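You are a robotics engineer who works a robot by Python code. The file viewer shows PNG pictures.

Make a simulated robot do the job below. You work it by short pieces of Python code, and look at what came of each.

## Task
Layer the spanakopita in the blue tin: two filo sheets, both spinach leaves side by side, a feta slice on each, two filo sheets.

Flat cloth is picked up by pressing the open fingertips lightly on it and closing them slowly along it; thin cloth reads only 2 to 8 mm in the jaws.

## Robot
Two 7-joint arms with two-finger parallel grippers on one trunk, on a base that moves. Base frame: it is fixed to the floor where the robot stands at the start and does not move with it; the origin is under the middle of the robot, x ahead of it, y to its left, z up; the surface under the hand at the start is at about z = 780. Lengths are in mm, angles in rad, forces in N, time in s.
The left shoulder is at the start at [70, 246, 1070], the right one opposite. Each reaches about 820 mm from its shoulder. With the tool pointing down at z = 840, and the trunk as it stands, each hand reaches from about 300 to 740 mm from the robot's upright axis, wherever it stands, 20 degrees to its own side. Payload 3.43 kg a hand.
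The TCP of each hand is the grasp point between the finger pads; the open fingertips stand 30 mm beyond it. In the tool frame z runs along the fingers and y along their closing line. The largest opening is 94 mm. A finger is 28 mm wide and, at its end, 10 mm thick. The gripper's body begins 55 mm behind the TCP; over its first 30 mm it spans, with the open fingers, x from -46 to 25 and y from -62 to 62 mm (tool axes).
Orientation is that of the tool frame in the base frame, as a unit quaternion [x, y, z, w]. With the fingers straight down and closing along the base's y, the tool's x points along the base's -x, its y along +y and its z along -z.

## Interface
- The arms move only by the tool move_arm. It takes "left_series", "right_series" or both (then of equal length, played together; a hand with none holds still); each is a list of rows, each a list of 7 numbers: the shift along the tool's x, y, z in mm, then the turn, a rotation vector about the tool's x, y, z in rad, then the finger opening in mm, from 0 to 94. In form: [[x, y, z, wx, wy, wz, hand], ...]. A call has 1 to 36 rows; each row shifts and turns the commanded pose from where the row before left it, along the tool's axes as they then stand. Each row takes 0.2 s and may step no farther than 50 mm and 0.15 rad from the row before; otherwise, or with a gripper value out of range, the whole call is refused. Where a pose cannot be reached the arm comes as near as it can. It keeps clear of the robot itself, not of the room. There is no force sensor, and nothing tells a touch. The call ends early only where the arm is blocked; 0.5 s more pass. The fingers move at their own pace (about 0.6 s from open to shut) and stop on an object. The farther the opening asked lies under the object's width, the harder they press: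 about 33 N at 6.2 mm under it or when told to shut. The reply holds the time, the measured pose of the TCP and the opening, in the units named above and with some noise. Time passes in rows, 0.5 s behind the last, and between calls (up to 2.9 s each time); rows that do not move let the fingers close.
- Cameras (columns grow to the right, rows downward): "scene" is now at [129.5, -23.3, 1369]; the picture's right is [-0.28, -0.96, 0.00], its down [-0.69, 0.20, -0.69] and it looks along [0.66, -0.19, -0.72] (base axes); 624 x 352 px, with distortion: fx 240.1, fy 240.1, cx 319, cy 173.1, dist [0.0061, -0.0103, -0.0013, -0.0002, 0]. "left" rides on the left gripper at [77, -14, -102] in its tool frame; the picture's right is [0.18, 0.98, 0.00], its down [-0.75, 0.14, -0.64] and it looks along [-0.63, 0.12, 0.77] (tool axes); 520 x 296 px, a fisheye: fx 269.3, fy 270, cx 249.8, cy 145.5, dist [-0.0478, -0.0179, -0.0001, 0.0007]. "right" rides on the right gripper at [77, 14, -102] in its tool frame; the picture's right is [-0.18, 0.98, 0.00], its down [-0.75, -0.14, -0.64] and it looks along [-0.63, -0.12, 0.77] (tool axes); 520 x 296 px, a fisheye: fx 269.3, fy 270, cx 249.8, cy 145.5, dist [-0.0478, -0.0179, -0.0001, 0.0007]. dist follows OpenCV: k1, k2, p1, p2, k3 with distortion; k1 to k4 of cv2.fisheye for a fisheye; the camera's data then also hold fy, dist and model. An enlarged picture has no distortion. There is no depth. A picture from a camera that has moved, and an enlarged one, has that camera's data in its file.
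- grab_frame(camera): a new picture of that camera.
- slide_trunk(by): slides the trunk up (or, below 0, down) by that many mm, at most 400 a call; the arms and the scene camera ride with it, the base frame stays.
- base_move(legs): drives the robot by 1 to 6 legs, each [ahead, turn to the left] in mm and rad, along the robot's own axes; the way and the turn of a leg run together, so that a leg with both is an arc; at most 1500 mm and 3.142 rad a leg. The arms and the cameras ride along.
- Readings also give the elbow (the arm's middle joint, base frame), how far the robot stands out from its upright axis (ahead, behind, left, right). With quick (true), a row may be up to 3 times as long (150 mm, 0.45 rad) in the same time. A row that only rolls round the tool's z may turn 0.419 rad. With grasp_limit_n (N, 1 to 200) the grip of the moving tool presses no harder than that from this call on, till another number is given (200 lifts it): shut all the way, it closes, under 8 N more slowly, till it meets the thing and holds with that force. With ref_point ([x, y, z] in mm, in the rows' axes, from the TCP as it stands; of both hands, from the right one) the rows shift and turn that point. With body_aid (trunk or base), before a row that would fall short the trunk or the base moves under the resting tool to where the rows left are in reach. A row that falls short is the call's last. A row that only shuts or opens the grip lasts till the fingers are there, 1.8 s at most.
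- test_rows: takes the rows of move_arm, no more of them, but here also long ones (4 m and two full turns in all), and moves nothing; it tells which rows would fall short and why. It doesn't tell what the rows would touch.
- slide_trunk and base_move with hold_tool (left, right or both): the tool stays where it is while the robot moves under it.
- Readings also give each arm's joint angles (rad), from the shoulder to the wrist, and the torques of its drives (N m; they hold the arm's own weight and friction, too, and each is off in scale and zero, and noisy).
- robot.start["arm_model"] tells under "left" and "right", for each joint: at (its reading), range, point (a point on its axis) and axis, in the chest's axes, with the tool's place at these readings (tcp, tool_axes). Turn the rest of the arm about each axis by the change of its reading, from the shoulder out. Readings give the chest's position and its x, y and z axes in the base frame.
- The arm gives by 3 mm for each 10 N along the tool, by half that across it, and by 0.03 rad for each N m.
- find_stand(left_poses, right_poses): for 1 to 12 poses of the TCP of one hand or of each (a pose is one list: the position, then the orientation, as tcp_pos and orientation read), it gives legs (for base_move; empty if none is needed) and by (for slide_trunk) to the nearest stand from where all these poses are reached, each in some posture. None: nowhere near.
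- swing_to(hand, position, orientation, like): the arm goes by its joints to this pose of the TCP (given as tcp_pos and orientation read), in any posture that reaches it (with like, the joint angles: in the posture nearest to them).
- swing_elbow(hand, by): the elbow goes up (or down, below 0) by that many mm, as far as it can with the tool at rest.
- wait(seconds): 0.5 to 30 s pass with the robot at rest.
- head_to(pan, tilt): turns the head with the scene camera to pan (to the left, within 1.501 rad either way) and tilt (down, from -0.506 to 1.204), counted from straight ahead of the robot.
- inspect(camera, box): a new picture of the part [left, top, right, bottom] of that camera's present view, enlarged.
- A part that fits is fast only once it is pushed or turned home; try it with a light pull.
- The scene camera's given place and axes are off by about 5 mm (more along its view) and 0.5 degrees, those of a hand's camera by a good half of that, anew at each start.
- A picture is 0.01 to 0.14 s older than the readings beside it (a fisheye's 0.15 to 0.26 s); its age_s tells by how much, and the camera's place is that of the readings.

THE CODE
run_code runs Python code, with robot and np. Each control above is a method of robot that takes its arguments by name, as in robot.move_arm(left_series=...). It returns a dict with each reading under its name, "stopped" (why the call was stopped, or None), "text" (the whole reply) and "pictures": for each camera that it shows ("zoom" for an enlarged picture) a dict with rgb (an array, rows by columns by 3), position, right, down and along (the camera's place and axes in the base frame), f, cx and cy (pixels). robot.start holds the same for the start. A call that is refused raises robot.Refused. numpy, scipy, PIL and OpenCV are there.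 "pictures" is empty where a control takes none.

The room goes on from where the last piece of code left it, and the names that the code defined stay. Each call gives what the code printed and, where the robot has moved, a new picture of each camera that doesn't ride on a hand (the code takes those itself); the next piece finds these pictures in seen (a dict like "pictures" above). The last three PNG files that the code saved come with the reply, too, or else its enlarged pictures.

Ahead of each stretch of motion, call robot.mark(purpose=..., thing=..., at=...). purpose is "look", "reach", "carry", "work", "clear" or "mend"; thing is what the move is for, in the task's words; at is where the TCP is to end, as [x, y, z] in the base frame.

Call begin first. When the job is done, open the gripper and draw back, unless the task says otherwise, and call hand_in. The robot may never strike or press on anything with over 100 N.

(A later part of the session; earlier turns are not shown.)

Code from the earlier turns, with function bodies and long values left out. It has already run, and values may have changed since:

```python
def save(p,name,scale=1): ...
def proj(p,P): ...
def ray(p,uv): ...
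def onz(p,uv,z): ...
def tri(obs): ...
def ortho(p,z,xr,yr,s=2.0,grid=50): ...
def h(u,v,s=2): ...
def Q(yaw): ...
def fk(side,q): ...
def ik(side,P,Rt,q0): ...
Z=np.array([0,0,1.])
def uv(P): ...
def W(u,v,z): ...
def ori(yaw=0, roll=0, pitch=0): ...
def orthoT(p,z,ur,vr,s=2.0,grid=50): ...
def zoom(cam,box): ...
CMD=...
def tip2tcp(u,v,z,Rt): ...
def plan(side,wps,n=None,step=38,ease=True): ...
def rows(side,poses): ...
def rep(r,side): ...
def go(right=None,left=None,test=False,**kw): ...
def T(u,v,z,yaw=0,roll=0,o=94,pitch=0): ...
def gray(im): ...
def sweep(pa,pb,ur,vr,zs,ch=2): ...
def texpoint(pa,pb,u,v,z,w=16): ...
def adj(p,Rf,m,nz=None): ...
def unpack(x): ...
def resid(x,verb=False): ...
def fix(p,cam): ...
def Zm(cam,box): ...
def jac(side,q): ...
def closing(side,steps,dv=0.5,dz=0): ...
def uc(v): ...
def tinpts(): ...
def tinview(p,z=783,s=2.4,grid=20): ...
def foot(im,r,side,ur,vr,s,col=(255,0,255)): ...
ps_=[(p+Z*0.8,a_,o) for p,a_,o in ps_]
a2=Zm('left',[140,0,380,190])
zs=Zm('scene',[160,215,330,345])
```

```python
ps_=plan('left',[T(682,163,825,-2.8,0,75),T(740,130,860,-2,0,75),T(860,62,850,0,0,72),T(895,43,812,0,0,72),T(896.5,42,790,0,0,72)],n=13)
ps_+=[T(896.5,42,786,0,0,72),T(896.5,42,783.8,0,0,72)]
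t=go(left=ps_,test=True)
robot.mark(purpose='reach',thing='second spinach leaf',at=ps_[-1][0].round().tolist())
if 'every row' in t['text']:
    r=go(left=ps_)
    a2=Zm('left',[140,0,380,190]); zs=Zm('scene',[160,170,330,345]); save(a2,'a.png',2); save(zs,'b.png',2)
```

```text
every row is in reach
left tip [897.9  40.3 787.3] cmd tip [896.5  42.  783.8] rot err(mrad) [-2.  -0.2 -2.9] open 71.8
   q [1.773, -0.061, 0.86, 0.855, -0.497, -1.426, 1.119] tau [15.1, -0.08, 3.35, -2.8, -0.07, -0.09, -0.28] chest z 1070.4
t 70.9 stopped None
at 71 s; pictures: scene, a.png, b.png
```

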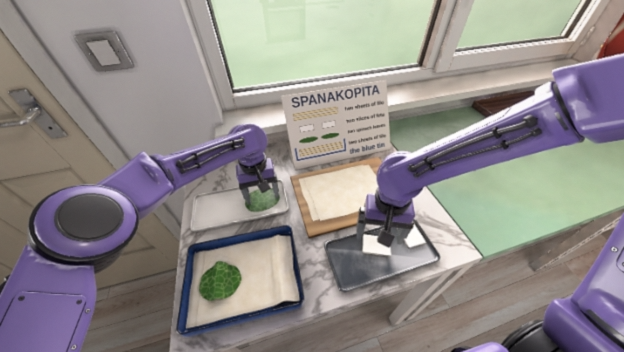

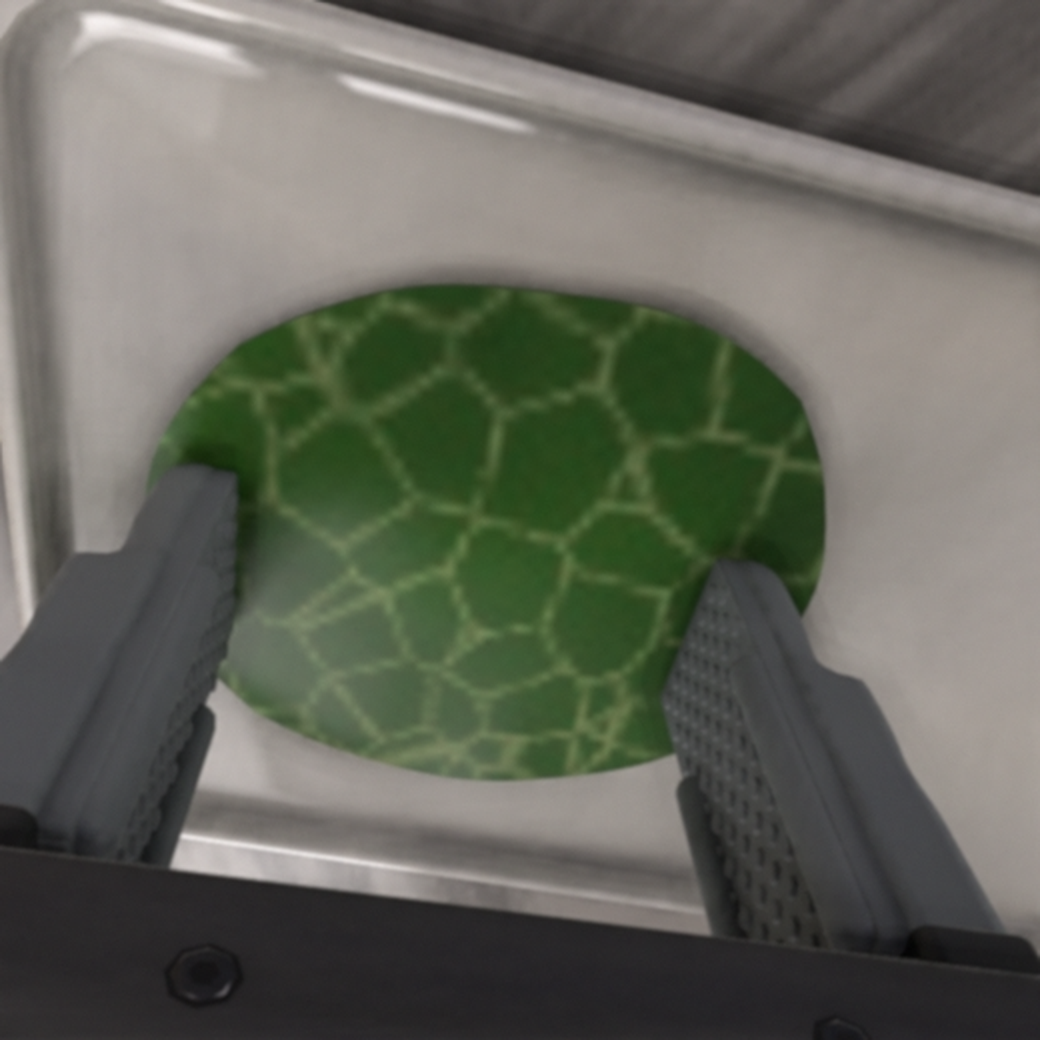

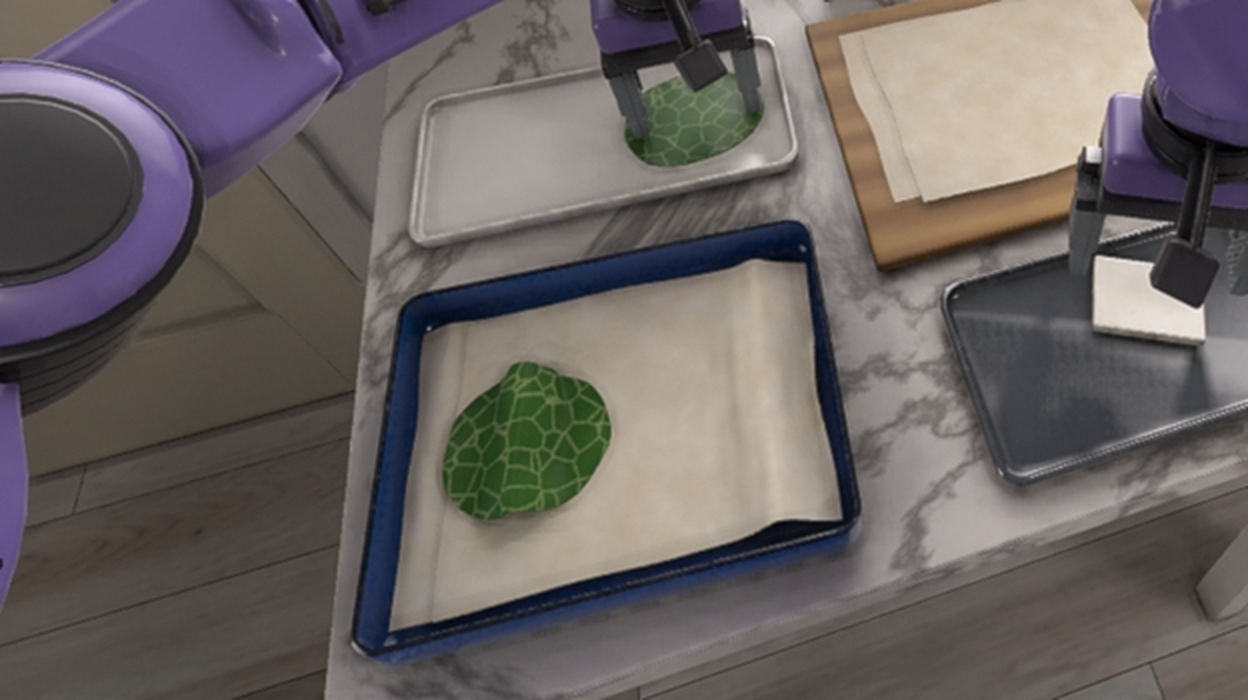

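```python
ps_=closing('left',[65,58,51,44,37,30,23],dv=0,dz=0.8)
p,a_,o=ps_[-1]; ps_+=[(p+Z*0.5,a_,16),(p+Z*1.0,a_,9),(p+Z*1.5,a_,0),(p+Z*1.5,a_,0)]
r=go(left=ps_)
a2=Zm('left',[140,0,380,190]); save(a2,'a.png',2)
```

```text
left tip [896.1  41.9 787.3] cmd tip [896.5  42.  786.1] rot err(mrad) [ 0.5 -6.  -2.9] open 8.6
   q [1.768, -0.044, 0.89, 0.876, -0.538, -1.428, 1.14] tau [17.02, 0.32, 4.6, -3.3, -0.07, 0.04, -0.29] chest z 1070.8
t 81.5 stopped None
at 82 s; pictures: scene, a.png
```

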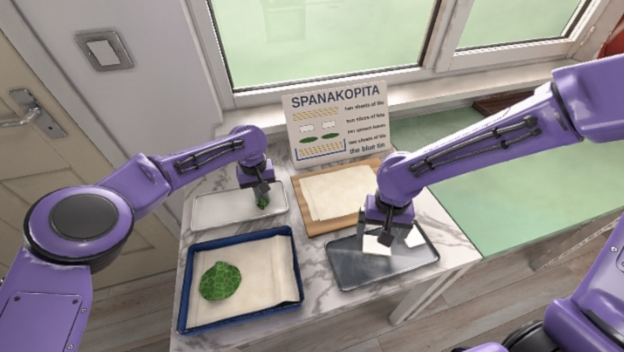

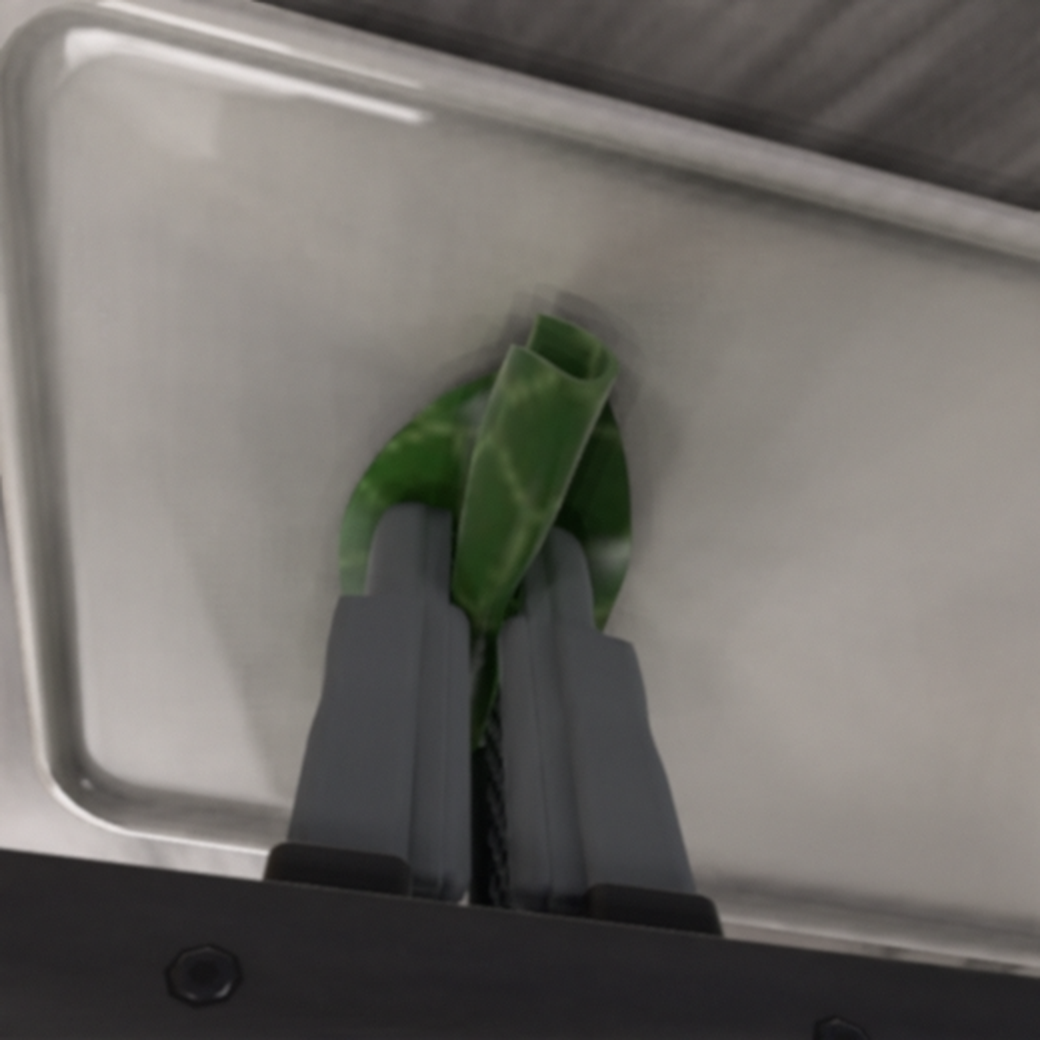

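```python
ps_=plan('left',[T(894,42,820,0,0,0),T(838,45,858,-1,0,0),T(725,51,858,-2.5,0,0),T(678,53,825,-2.8,0,0),T(675.5,53,795,-2.8,0,0)],n=12)
ps_+=[T(675.5,53,790.5,-2.8,0,0),T(675.5,53,788.3,-2.8,0,0)]
robot.mark(purpose='carry',thing='second spinach leaf',at=ps_[-1][0].round().tolist())
r=go(left=ps_)
a2=Zm('left',[100,0,400,190]); zs=Zm('scene',[160,215,330,345]); save(a2,'a.png',2); save(zs,'b.png',2)
```

```text
left tip [676.9  49.1 790.7] cmd tip [675.5  53.  788.3] rot err(mrad) [-4.1  1.7 -0.5] open 8.0
   q [2.206, 0.164, 0.819, 1.981, -0.826, -0.969, 1.583] tau [11.04, 0.74, 4.23, -1.85, -0.16, 0.21, -0.31] chest z 1070.2
t 84.6 stopped None
at 85 s; pictures: scene, a.png, b.png
```

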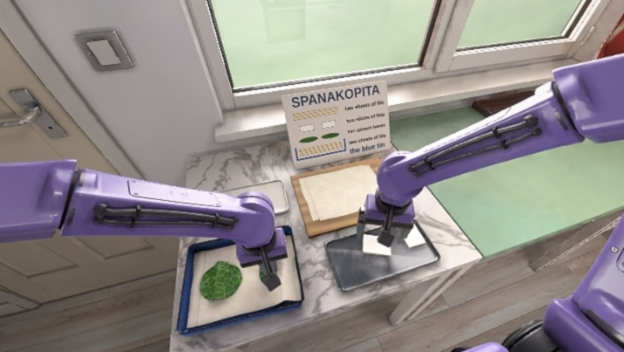

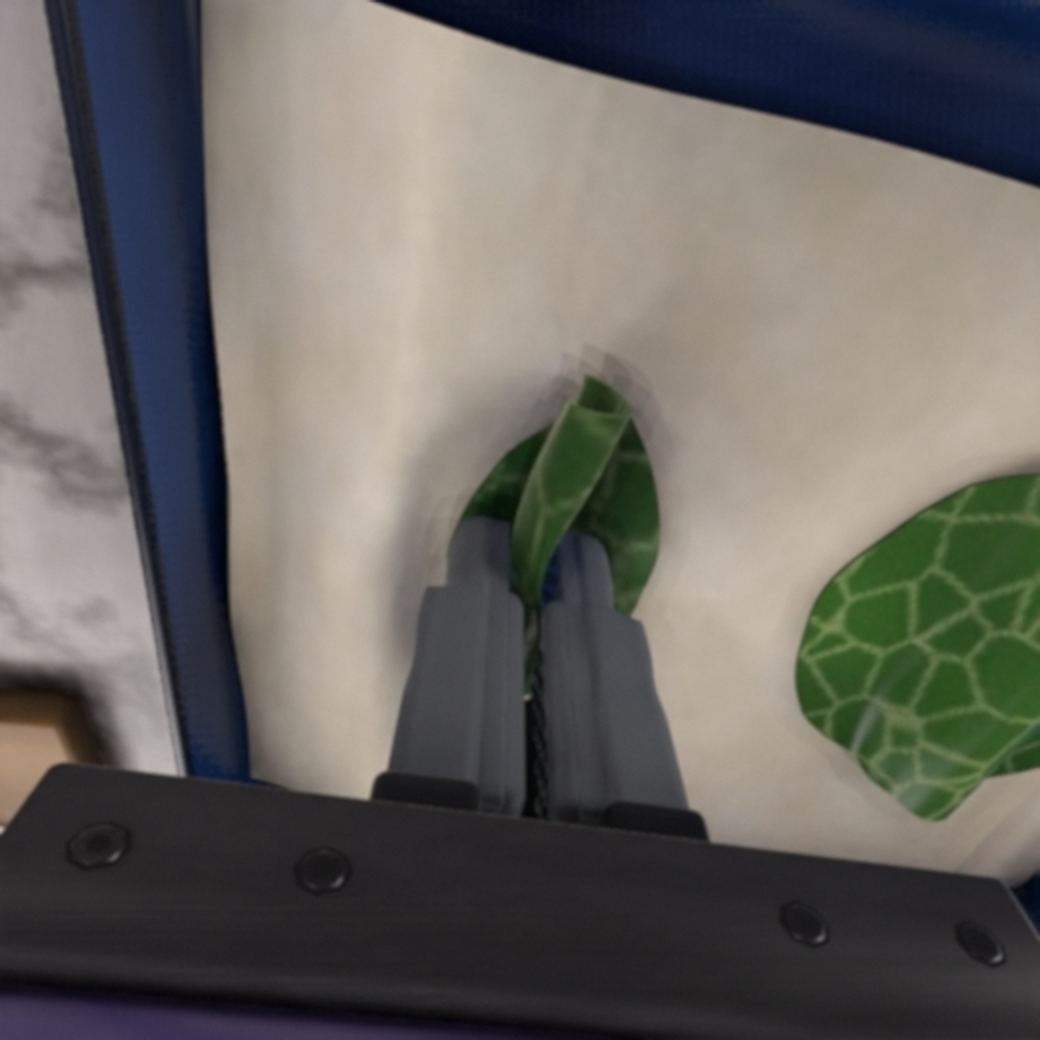

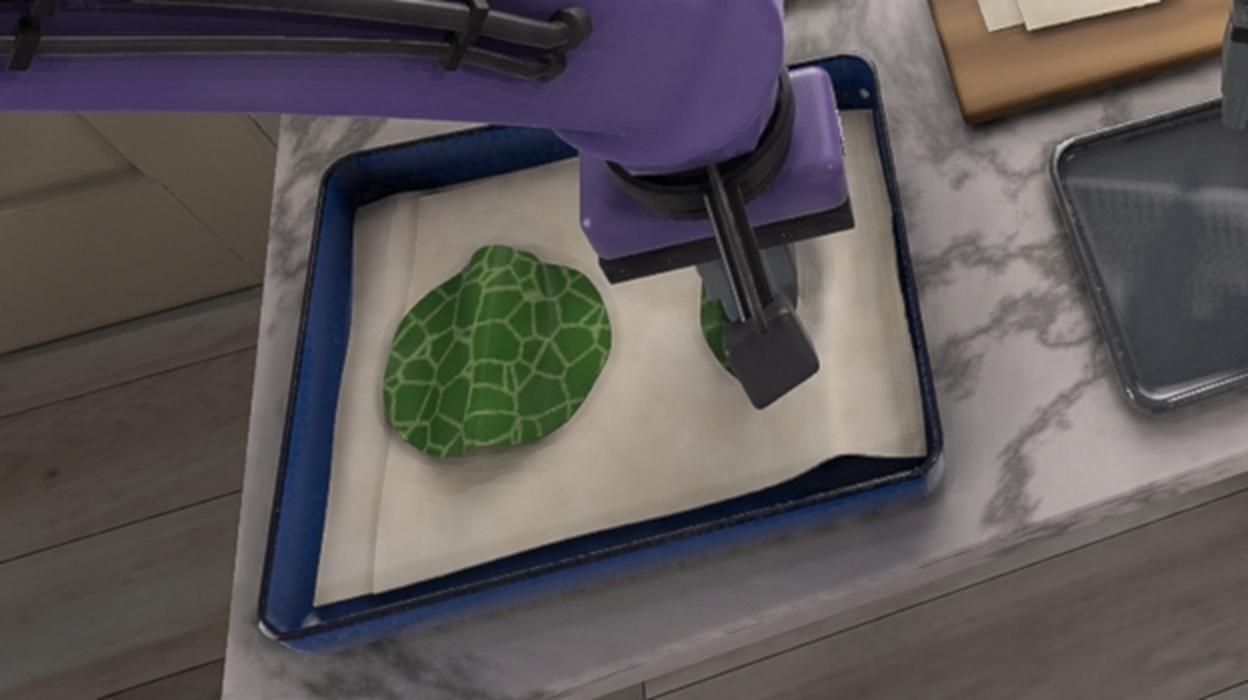

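```python
a2=Zm('left',[205,50,295,140]); zs=Zm('scene',[245,255,300,295]); c2=Zm('right',[400,20,520,160]); save(a2,'a.png',2); save(zs,'b.png',2); save(c2,'c.png',2)
```

```text
at 85 s; pictures: a.png, b.png, c.png
```

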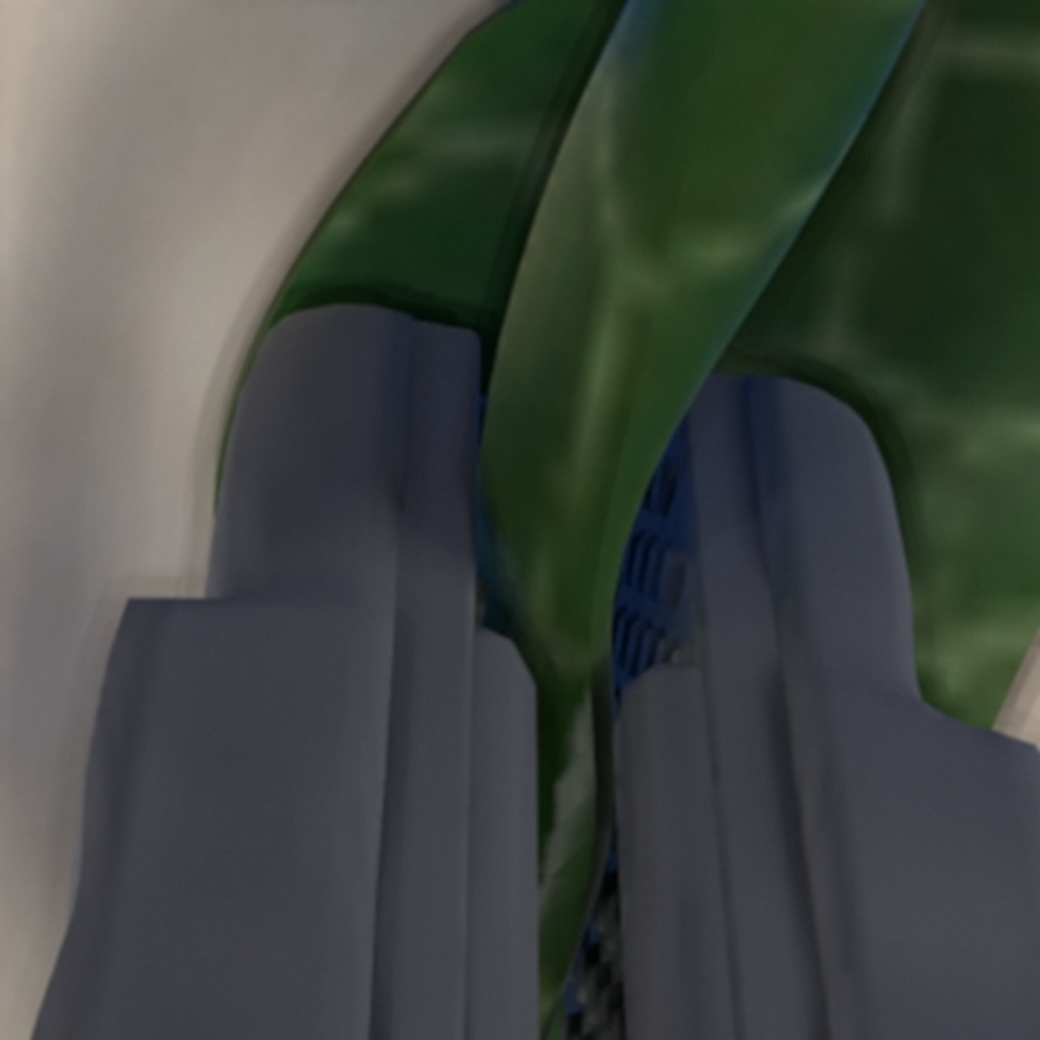

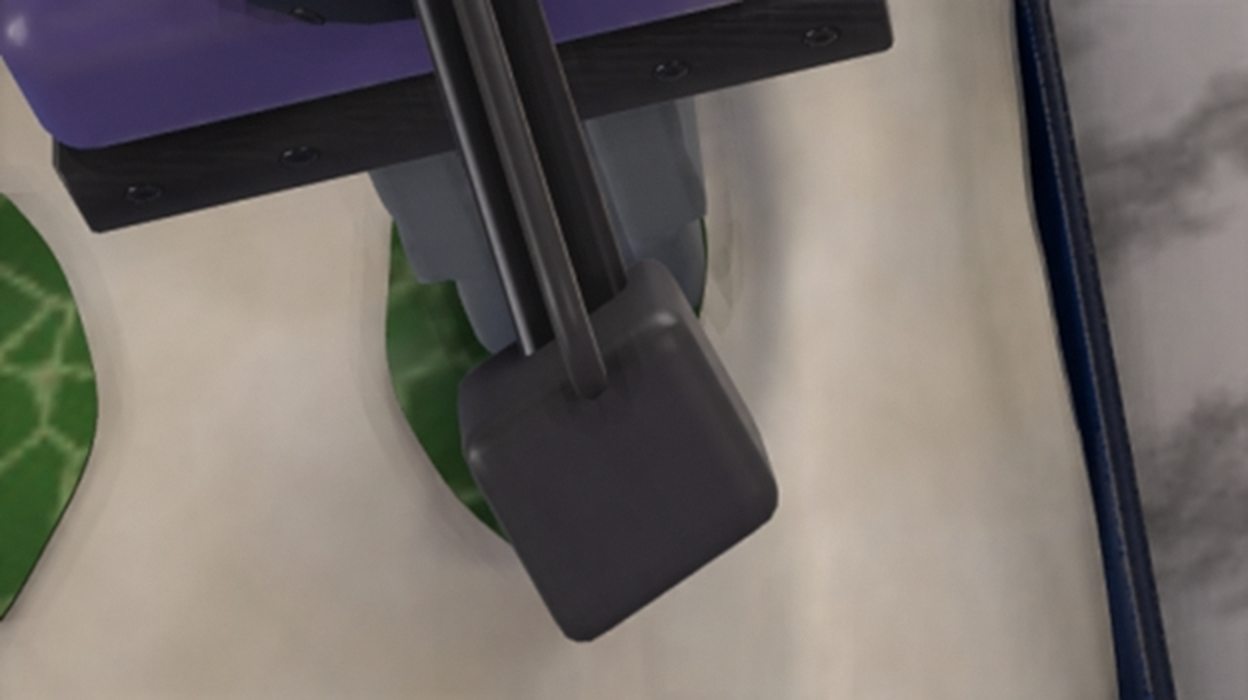

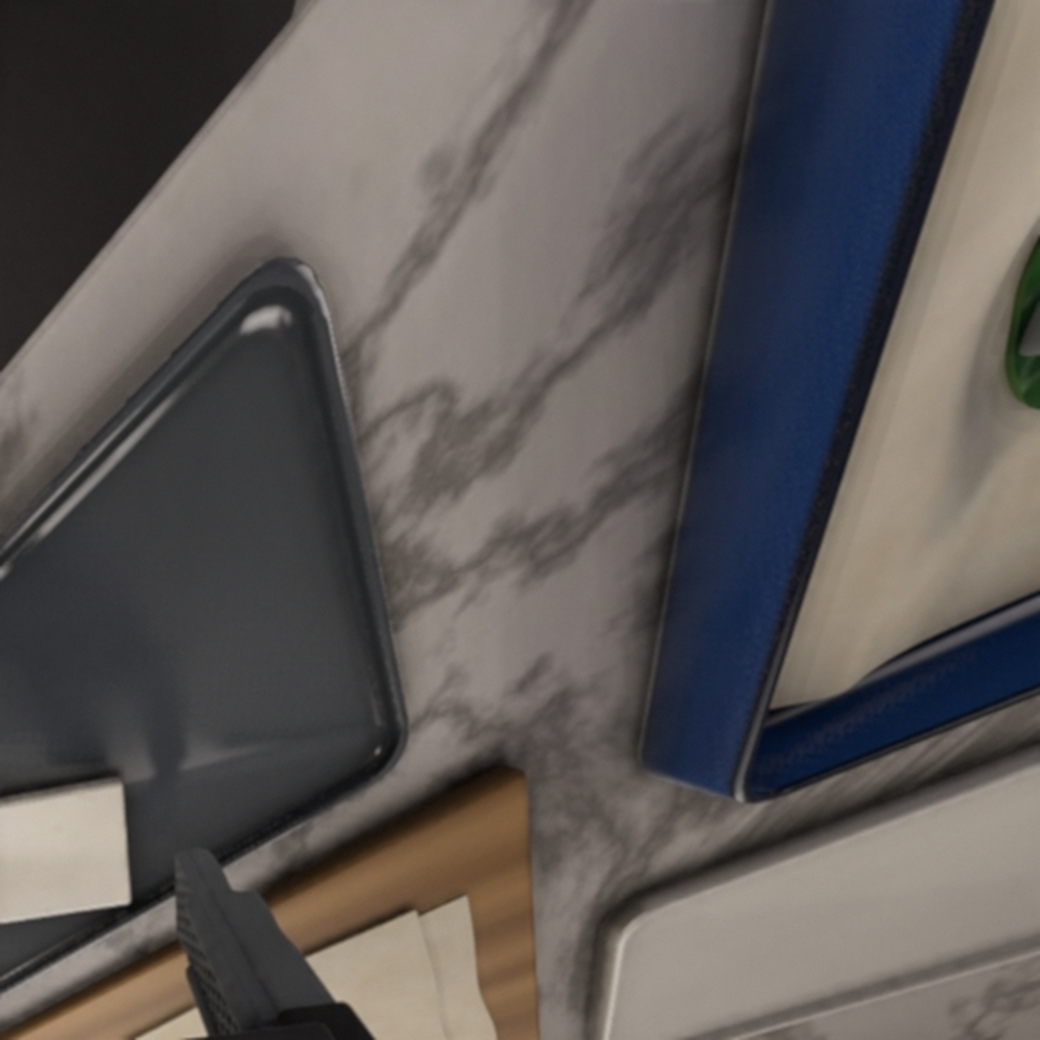

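```python
robot.mark(purpose='work',thing='second spinach leaf',at=CMD['left'][0].round().tolist())
ps_=closing('left',[15,23,31,39,47],dv=0); ps_=[(p+Z*0.4,a_,o) for p,a_,o in ps_]
r=go(left=ps_)
a2=Zm('left',[100,0,400,190]); zs=Zm('scene',[160,215,330,345]); save(a2,'a.png',2); save(zs,'b.png',2)
```

```text
left tip [676.1  51.1 790. ] cmd tip [675.5  53.  788.7] rot err(mrad) [-4.1  1.7  3.5] open 46.6
   q [2.208, 0.164, 0.815, 1.983, -0.826, -0.963, 1.583] tau [11.06, 1.58, 4.82, -2.0, -0.1, 0.24, -0.3] chest z 1070.1
t 86.8 stopped None
at 87 s; pictures: scene, a.png, b.png
```

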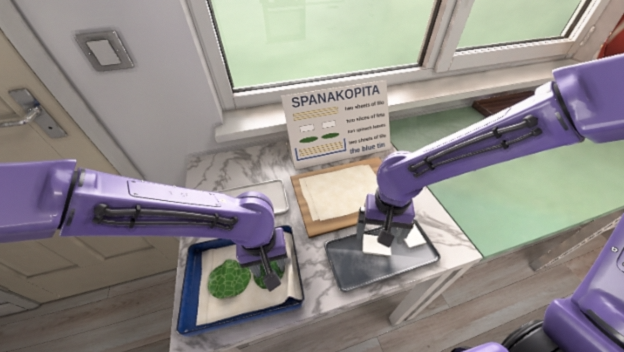

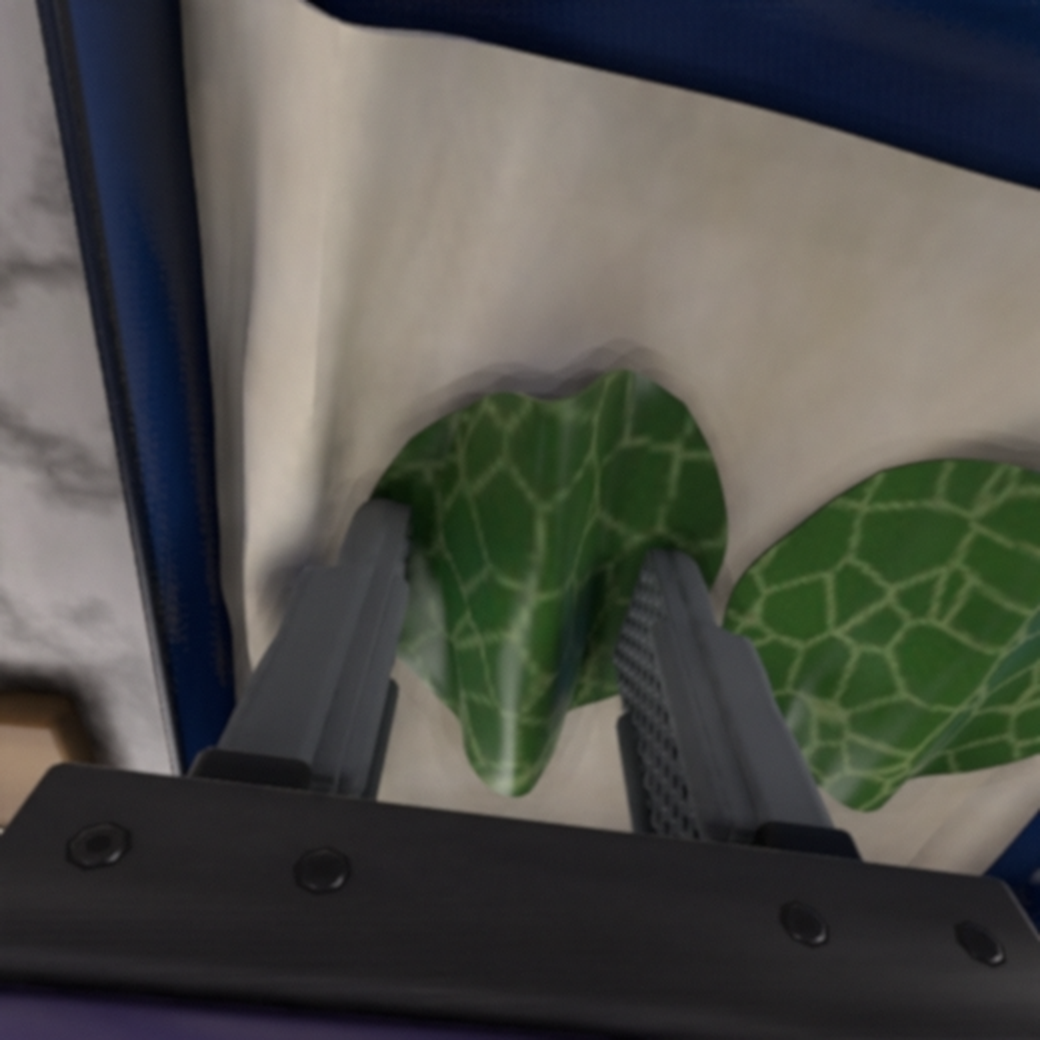

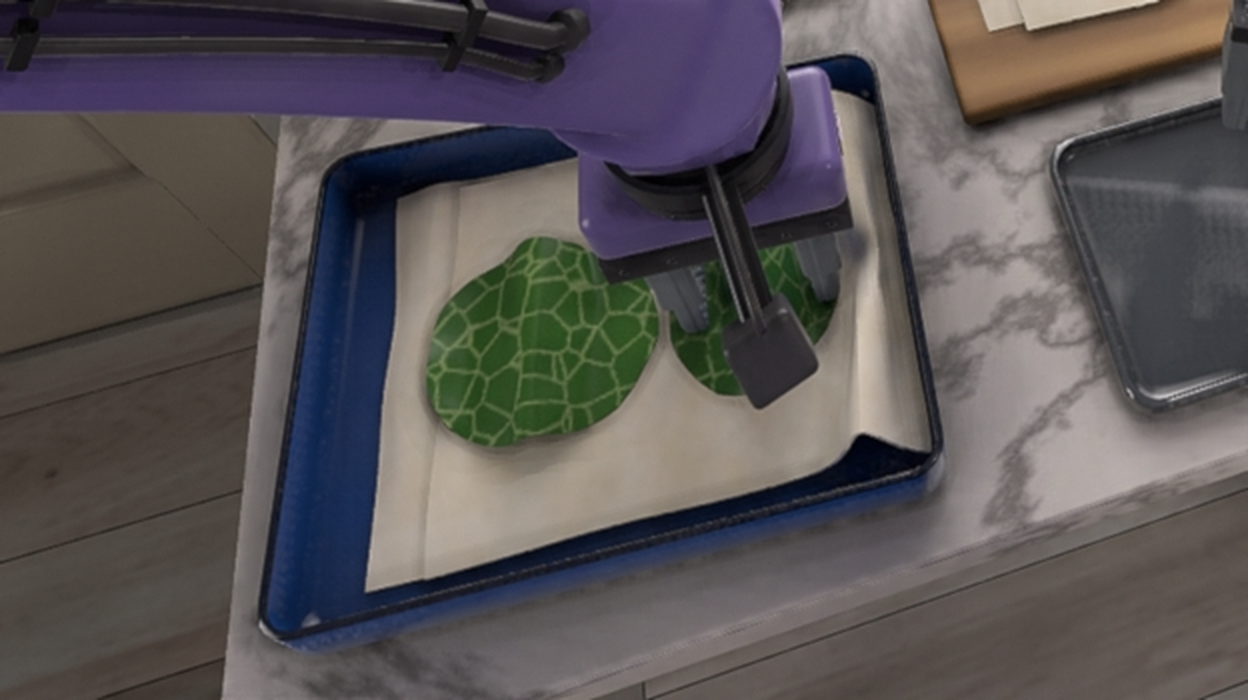

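```python
robot.mark(purpose='mend',thing='bottom filo sheets and second spinach leaf',at=CMD['left'][0].round().tolist())
ps_=[T(675.5,53,788.5,-2.8,0.5,o) for o in (39,31,23,15)]
r=go(left=ps_)
a2=Zm('left',[100,0,400,190]); zs=Zm('scene',[160,215,330,345]); save(a2,'a.png',2); save(zs,'b.png',2); save(tinview(zs,786),'c.png')
```

```text
left tip [675.2  51.5 788.2] cmd tip [675.5  53.  788.5] rot err(mrad) [-0.9  3.   1.5] open 15.0
   q [2.208, 0.152, 0.813, 1.977, -0.819, -0.972, 1.588] tau [12.03, 2.15, 4.13, -2.05, -0.24, -0.02, -0.31] chest z 1070.1
t 88.4 stopped None
at 88 s; pictures: scene, a.png, b.png, c.png
```

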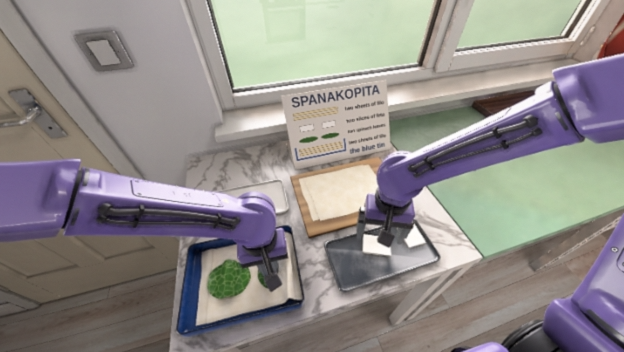

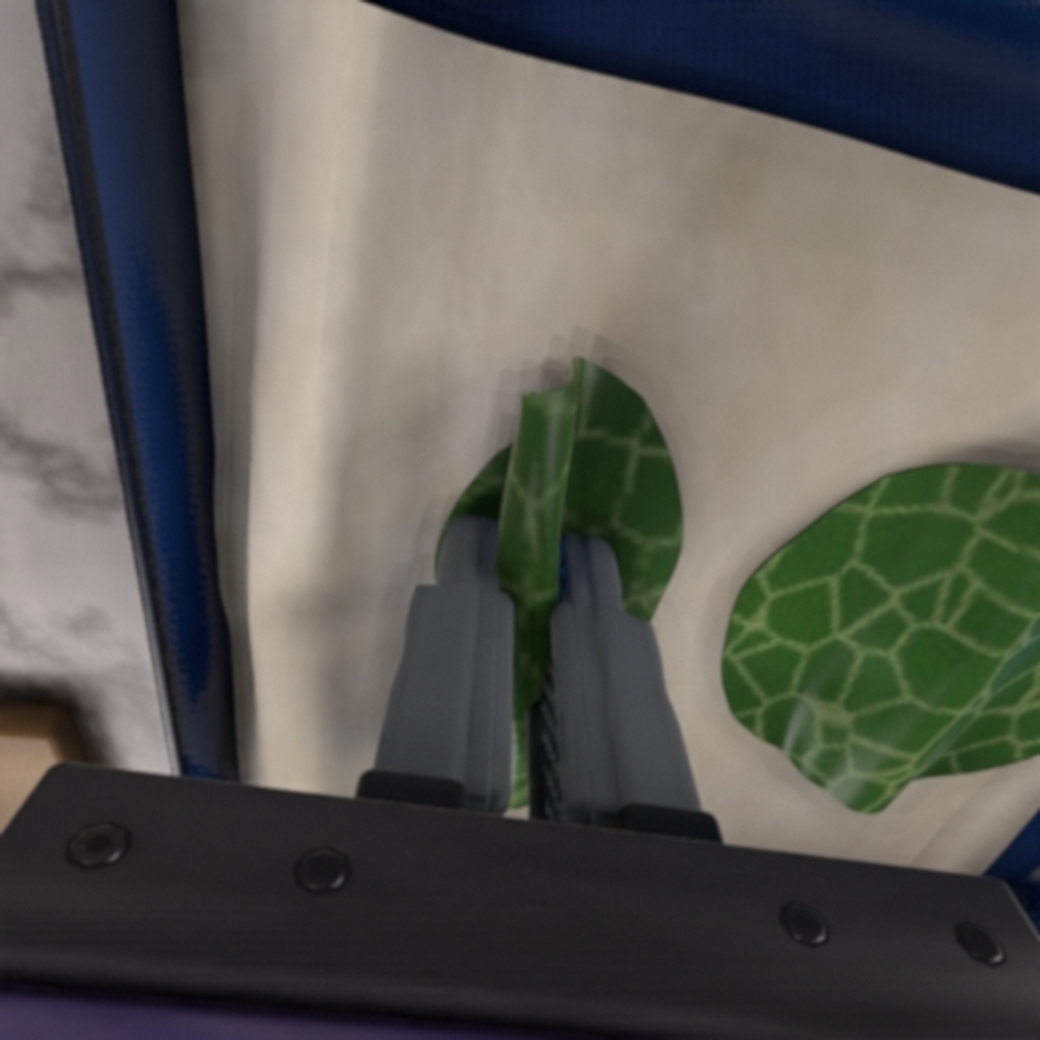

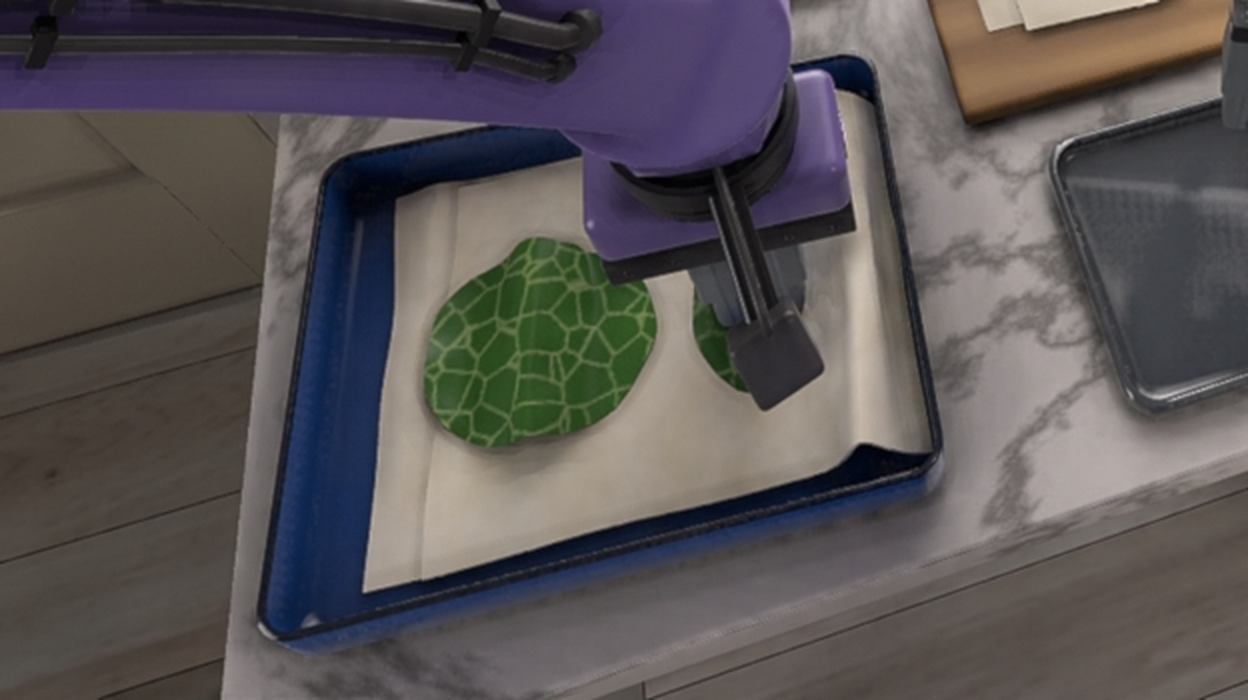

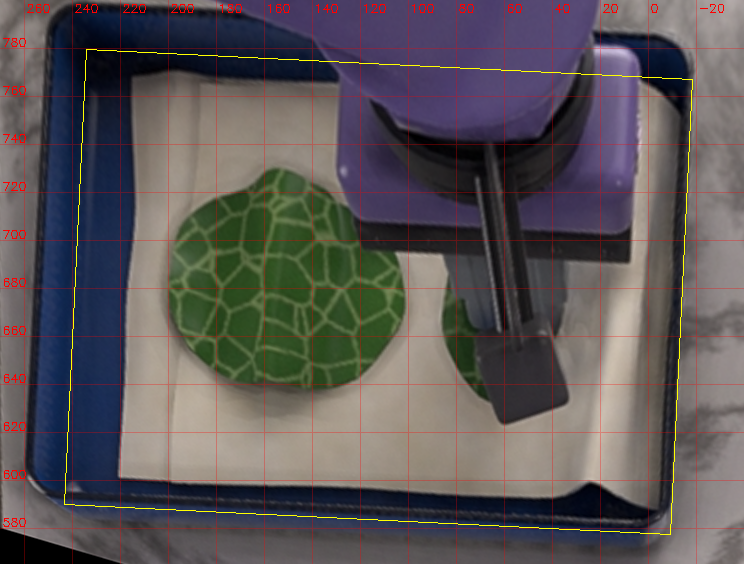

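```python
ps_=[T(675.5,53,787.5,-2.8,0,8),T(675.5,53,787,-2.8,0,0)]+[T(675.5+0.049*d,53+d,787,-2.8,0,0) for d in (3,8,13,18)]
r=go(left=ps_)
a2=Zm('left',[100,0,400,190]); zs=Zm('scene',[160,215,330,345]); save(a2,'a.png',2); save(zs,'b.png',2); save(tinview(zs,786),'c.png')
```

```text
left tip [676.4  68.5 789.5] cmd tip [676.4  71.  787. ] rot err(mrad) [-4.1  1.7  1.5] open 6.4
   q [2.215, 0.216, 0.791, 2.019, -0.855, -0.958, 1.567] tau [11.64, 1.5, 3.26, -1.65, -0.24, -0.34, -0.32] chest z 1070.5
t 94.8 stopped None
at 95 s; pictures: scene, a.png, b.png, c.png
```

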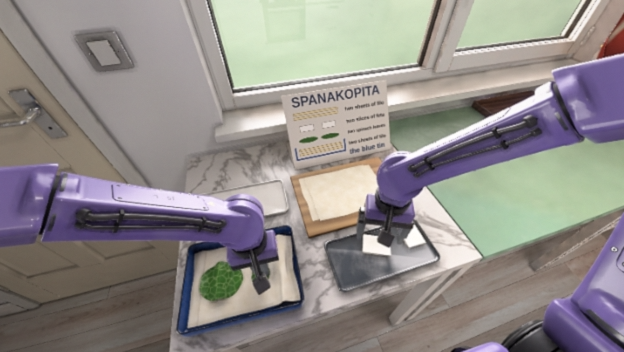

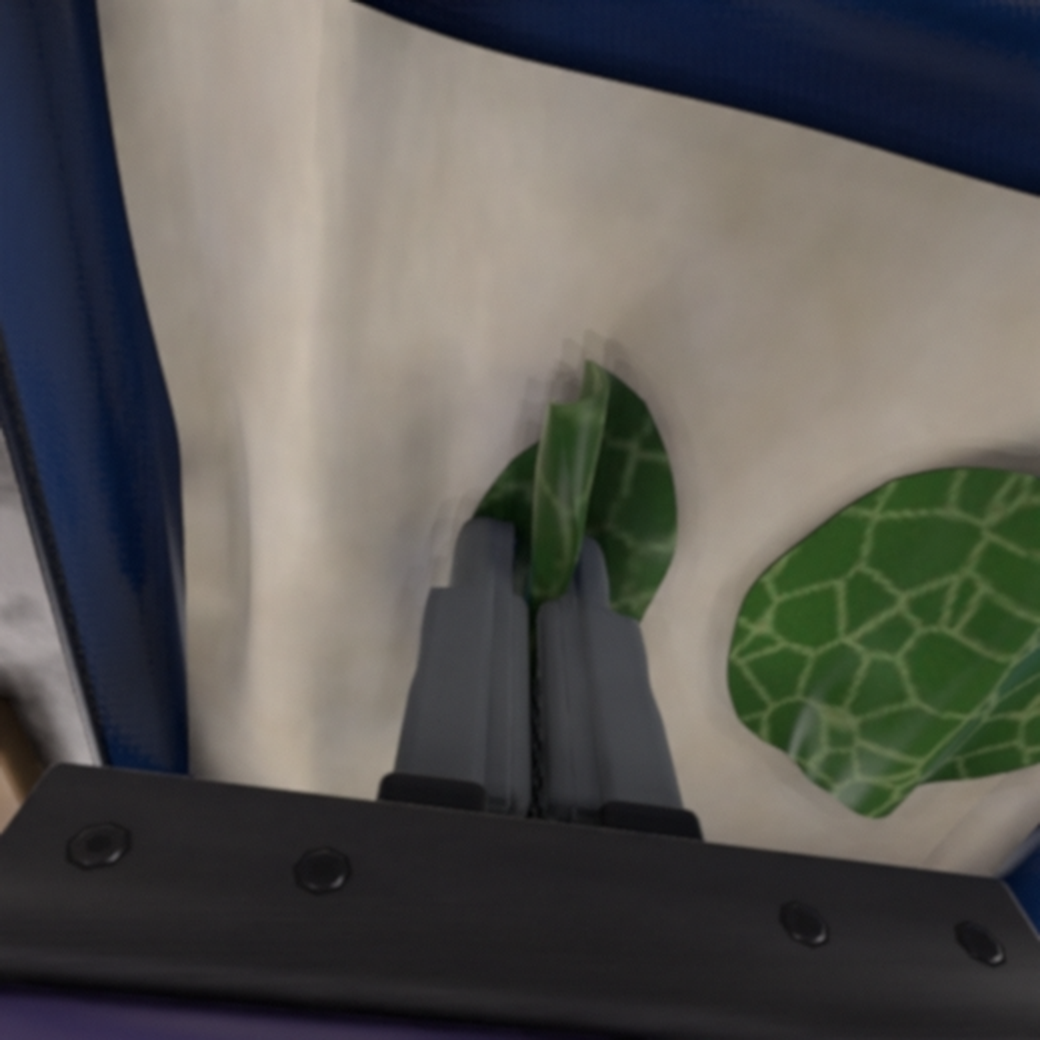

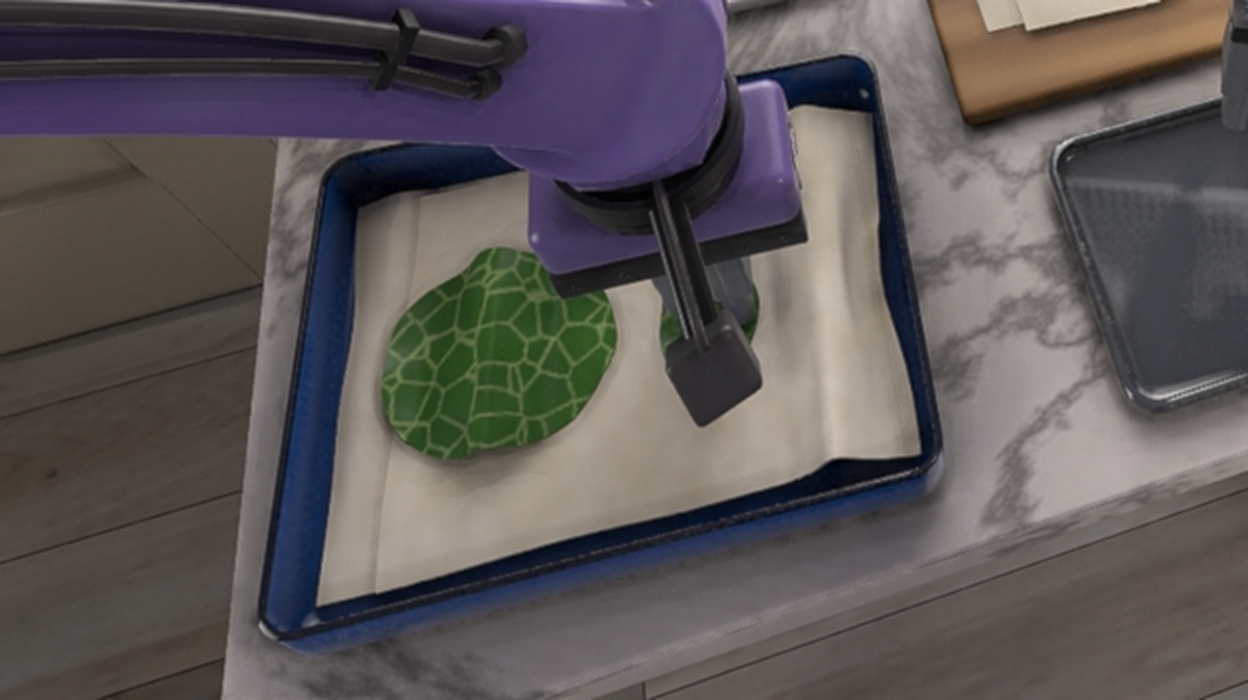

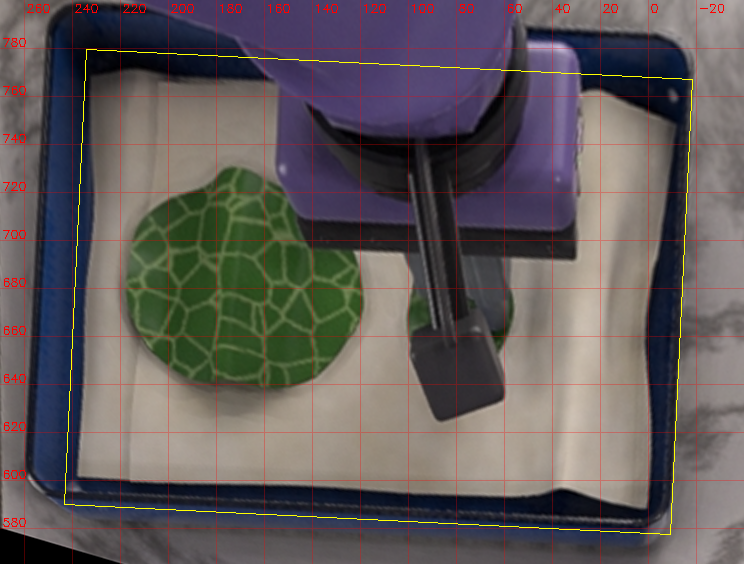

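```python
robot.mark(purpose='mend',thing='second spinach leaf',at=T(675,52,789)[0].round().tolist())
ps_=plan('left',[T(676.3,68,806,-2.8,0,0),T(675,40,814,-2.8,0,0),T(674,23,806,-2.8,0,0),T(674,22,792,-2.8,0,0)],n=6)
ps_+=[T(674,22,789,-2.8,0,0)]
r=go(left=ps_)
a2=Zm('left',[100,0,400,190]); zs=Zm('scene',[160,215,330,345]); save(a2,'a.png',2); save(zs,'b.png',2)
```

```text
left tip [675.2  21.  790.9] cmd tip [674.  22. 789.] rot err(mrad) [1.7 4.1 1.5] open 6.4
   q [2.18, 0.08, 0.86, 1.908, -0.782, -0.993, 1.614] tau [11.82, 2.6, 5.15, -2.36, -0.27, 0.09, -0.3] chest z 1070.0
t 96.5 stopped None
at 96 s; pictures: scene, a.png, b.png
```

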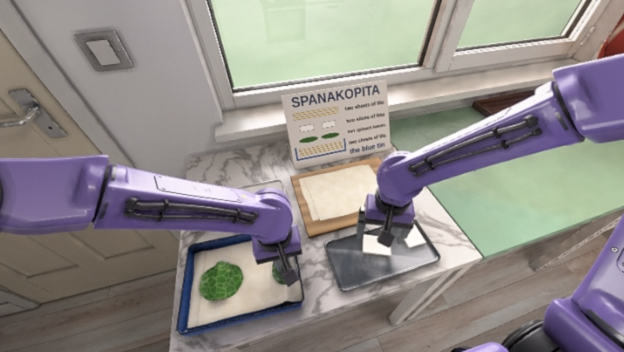

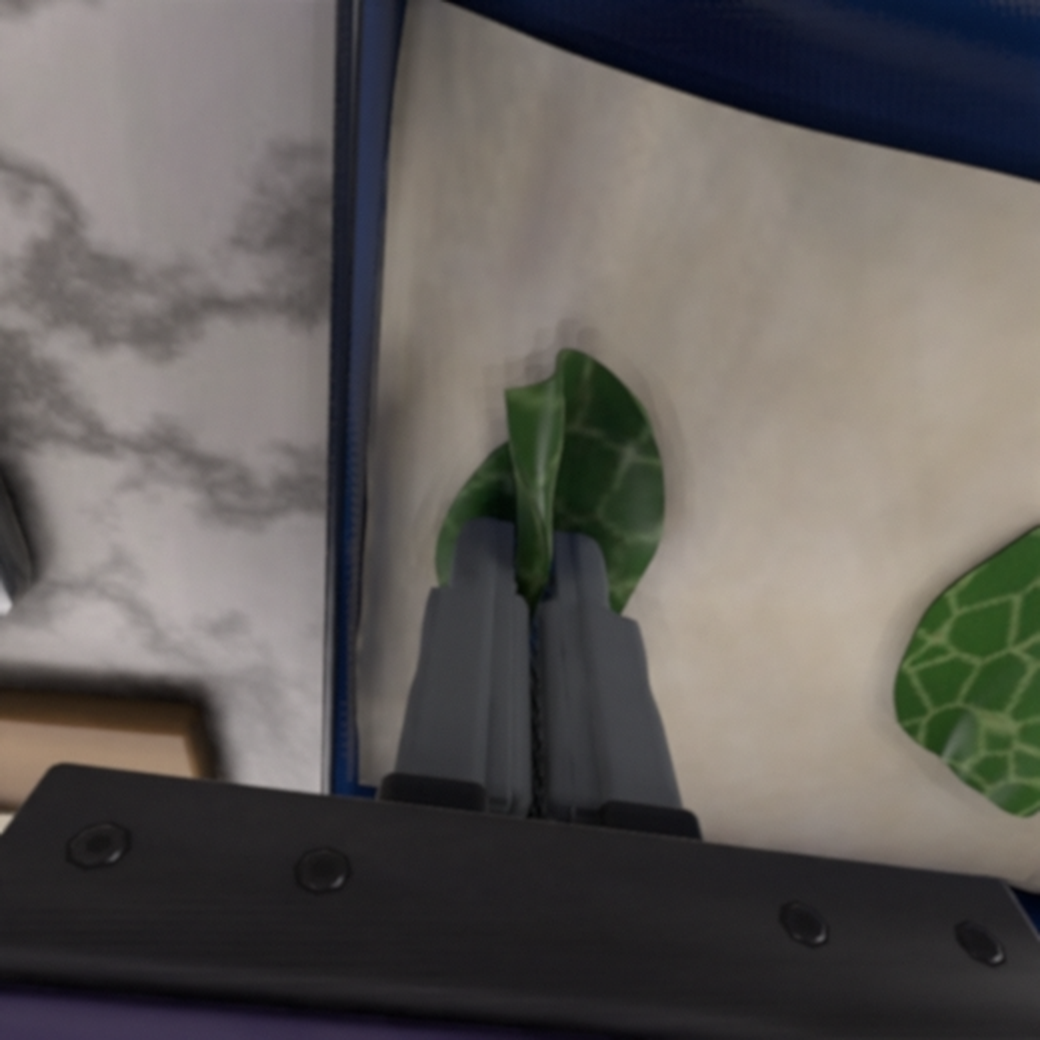

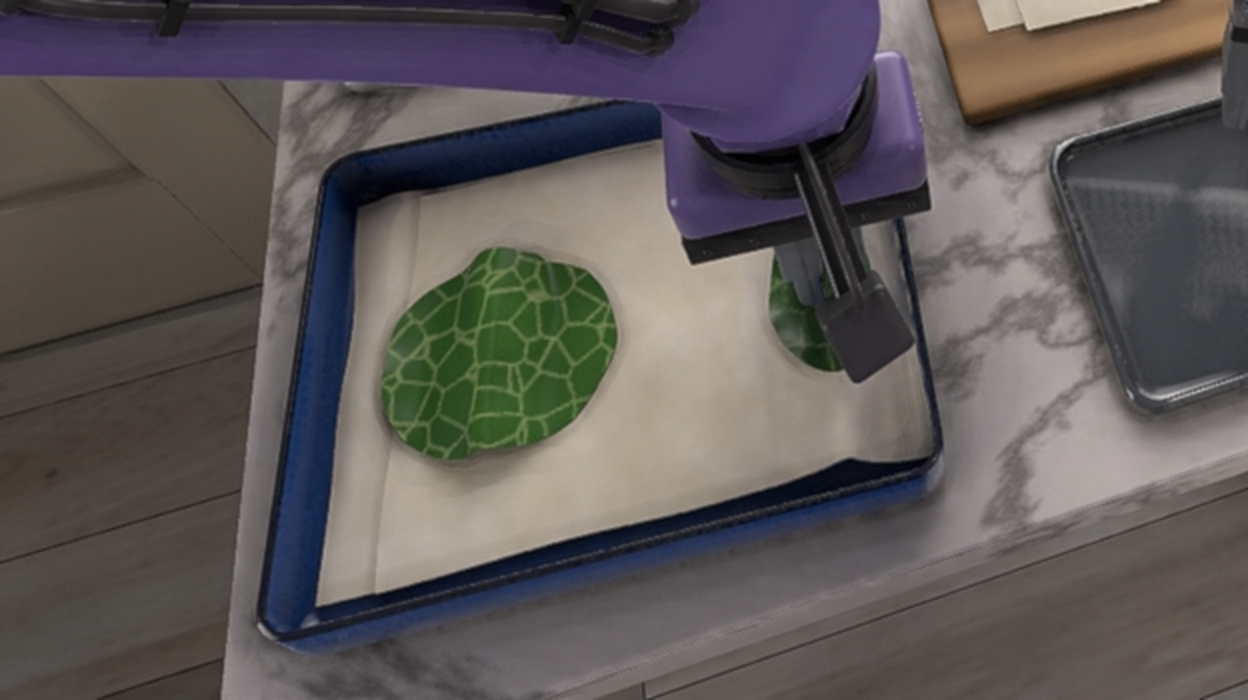

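```python
def op(o,z=788.7): 
    d=(o-6.4)/2; return T(674+0.049*d,22+d,z,-2.8,0,o)
r=go(left=[op(o) for o in (13,21,29,37)])
a2=Zm('left',[100,0,400,190]); zs=Zm('scene',[160,215,330,345]); save(a2,'a.png',2); save(zs,'b.png',2)
```

```text
left tip [675.9  35.8 788.9] cmd tip [674.7  37.3 788.7] rot err(mrad) [-0.3  4.   1.5] open 37.1
   q [2.194, 0.119, 0.836, 1.946, -0.801, -0.974, 1.597] tau [12.72, 2.27, 5.05, -2.26, -0.1, -0.06, -0.29] chest z 1070.0
t 97.7 stopped None
at 98 s; pictures: scene, a.png, b.png
```

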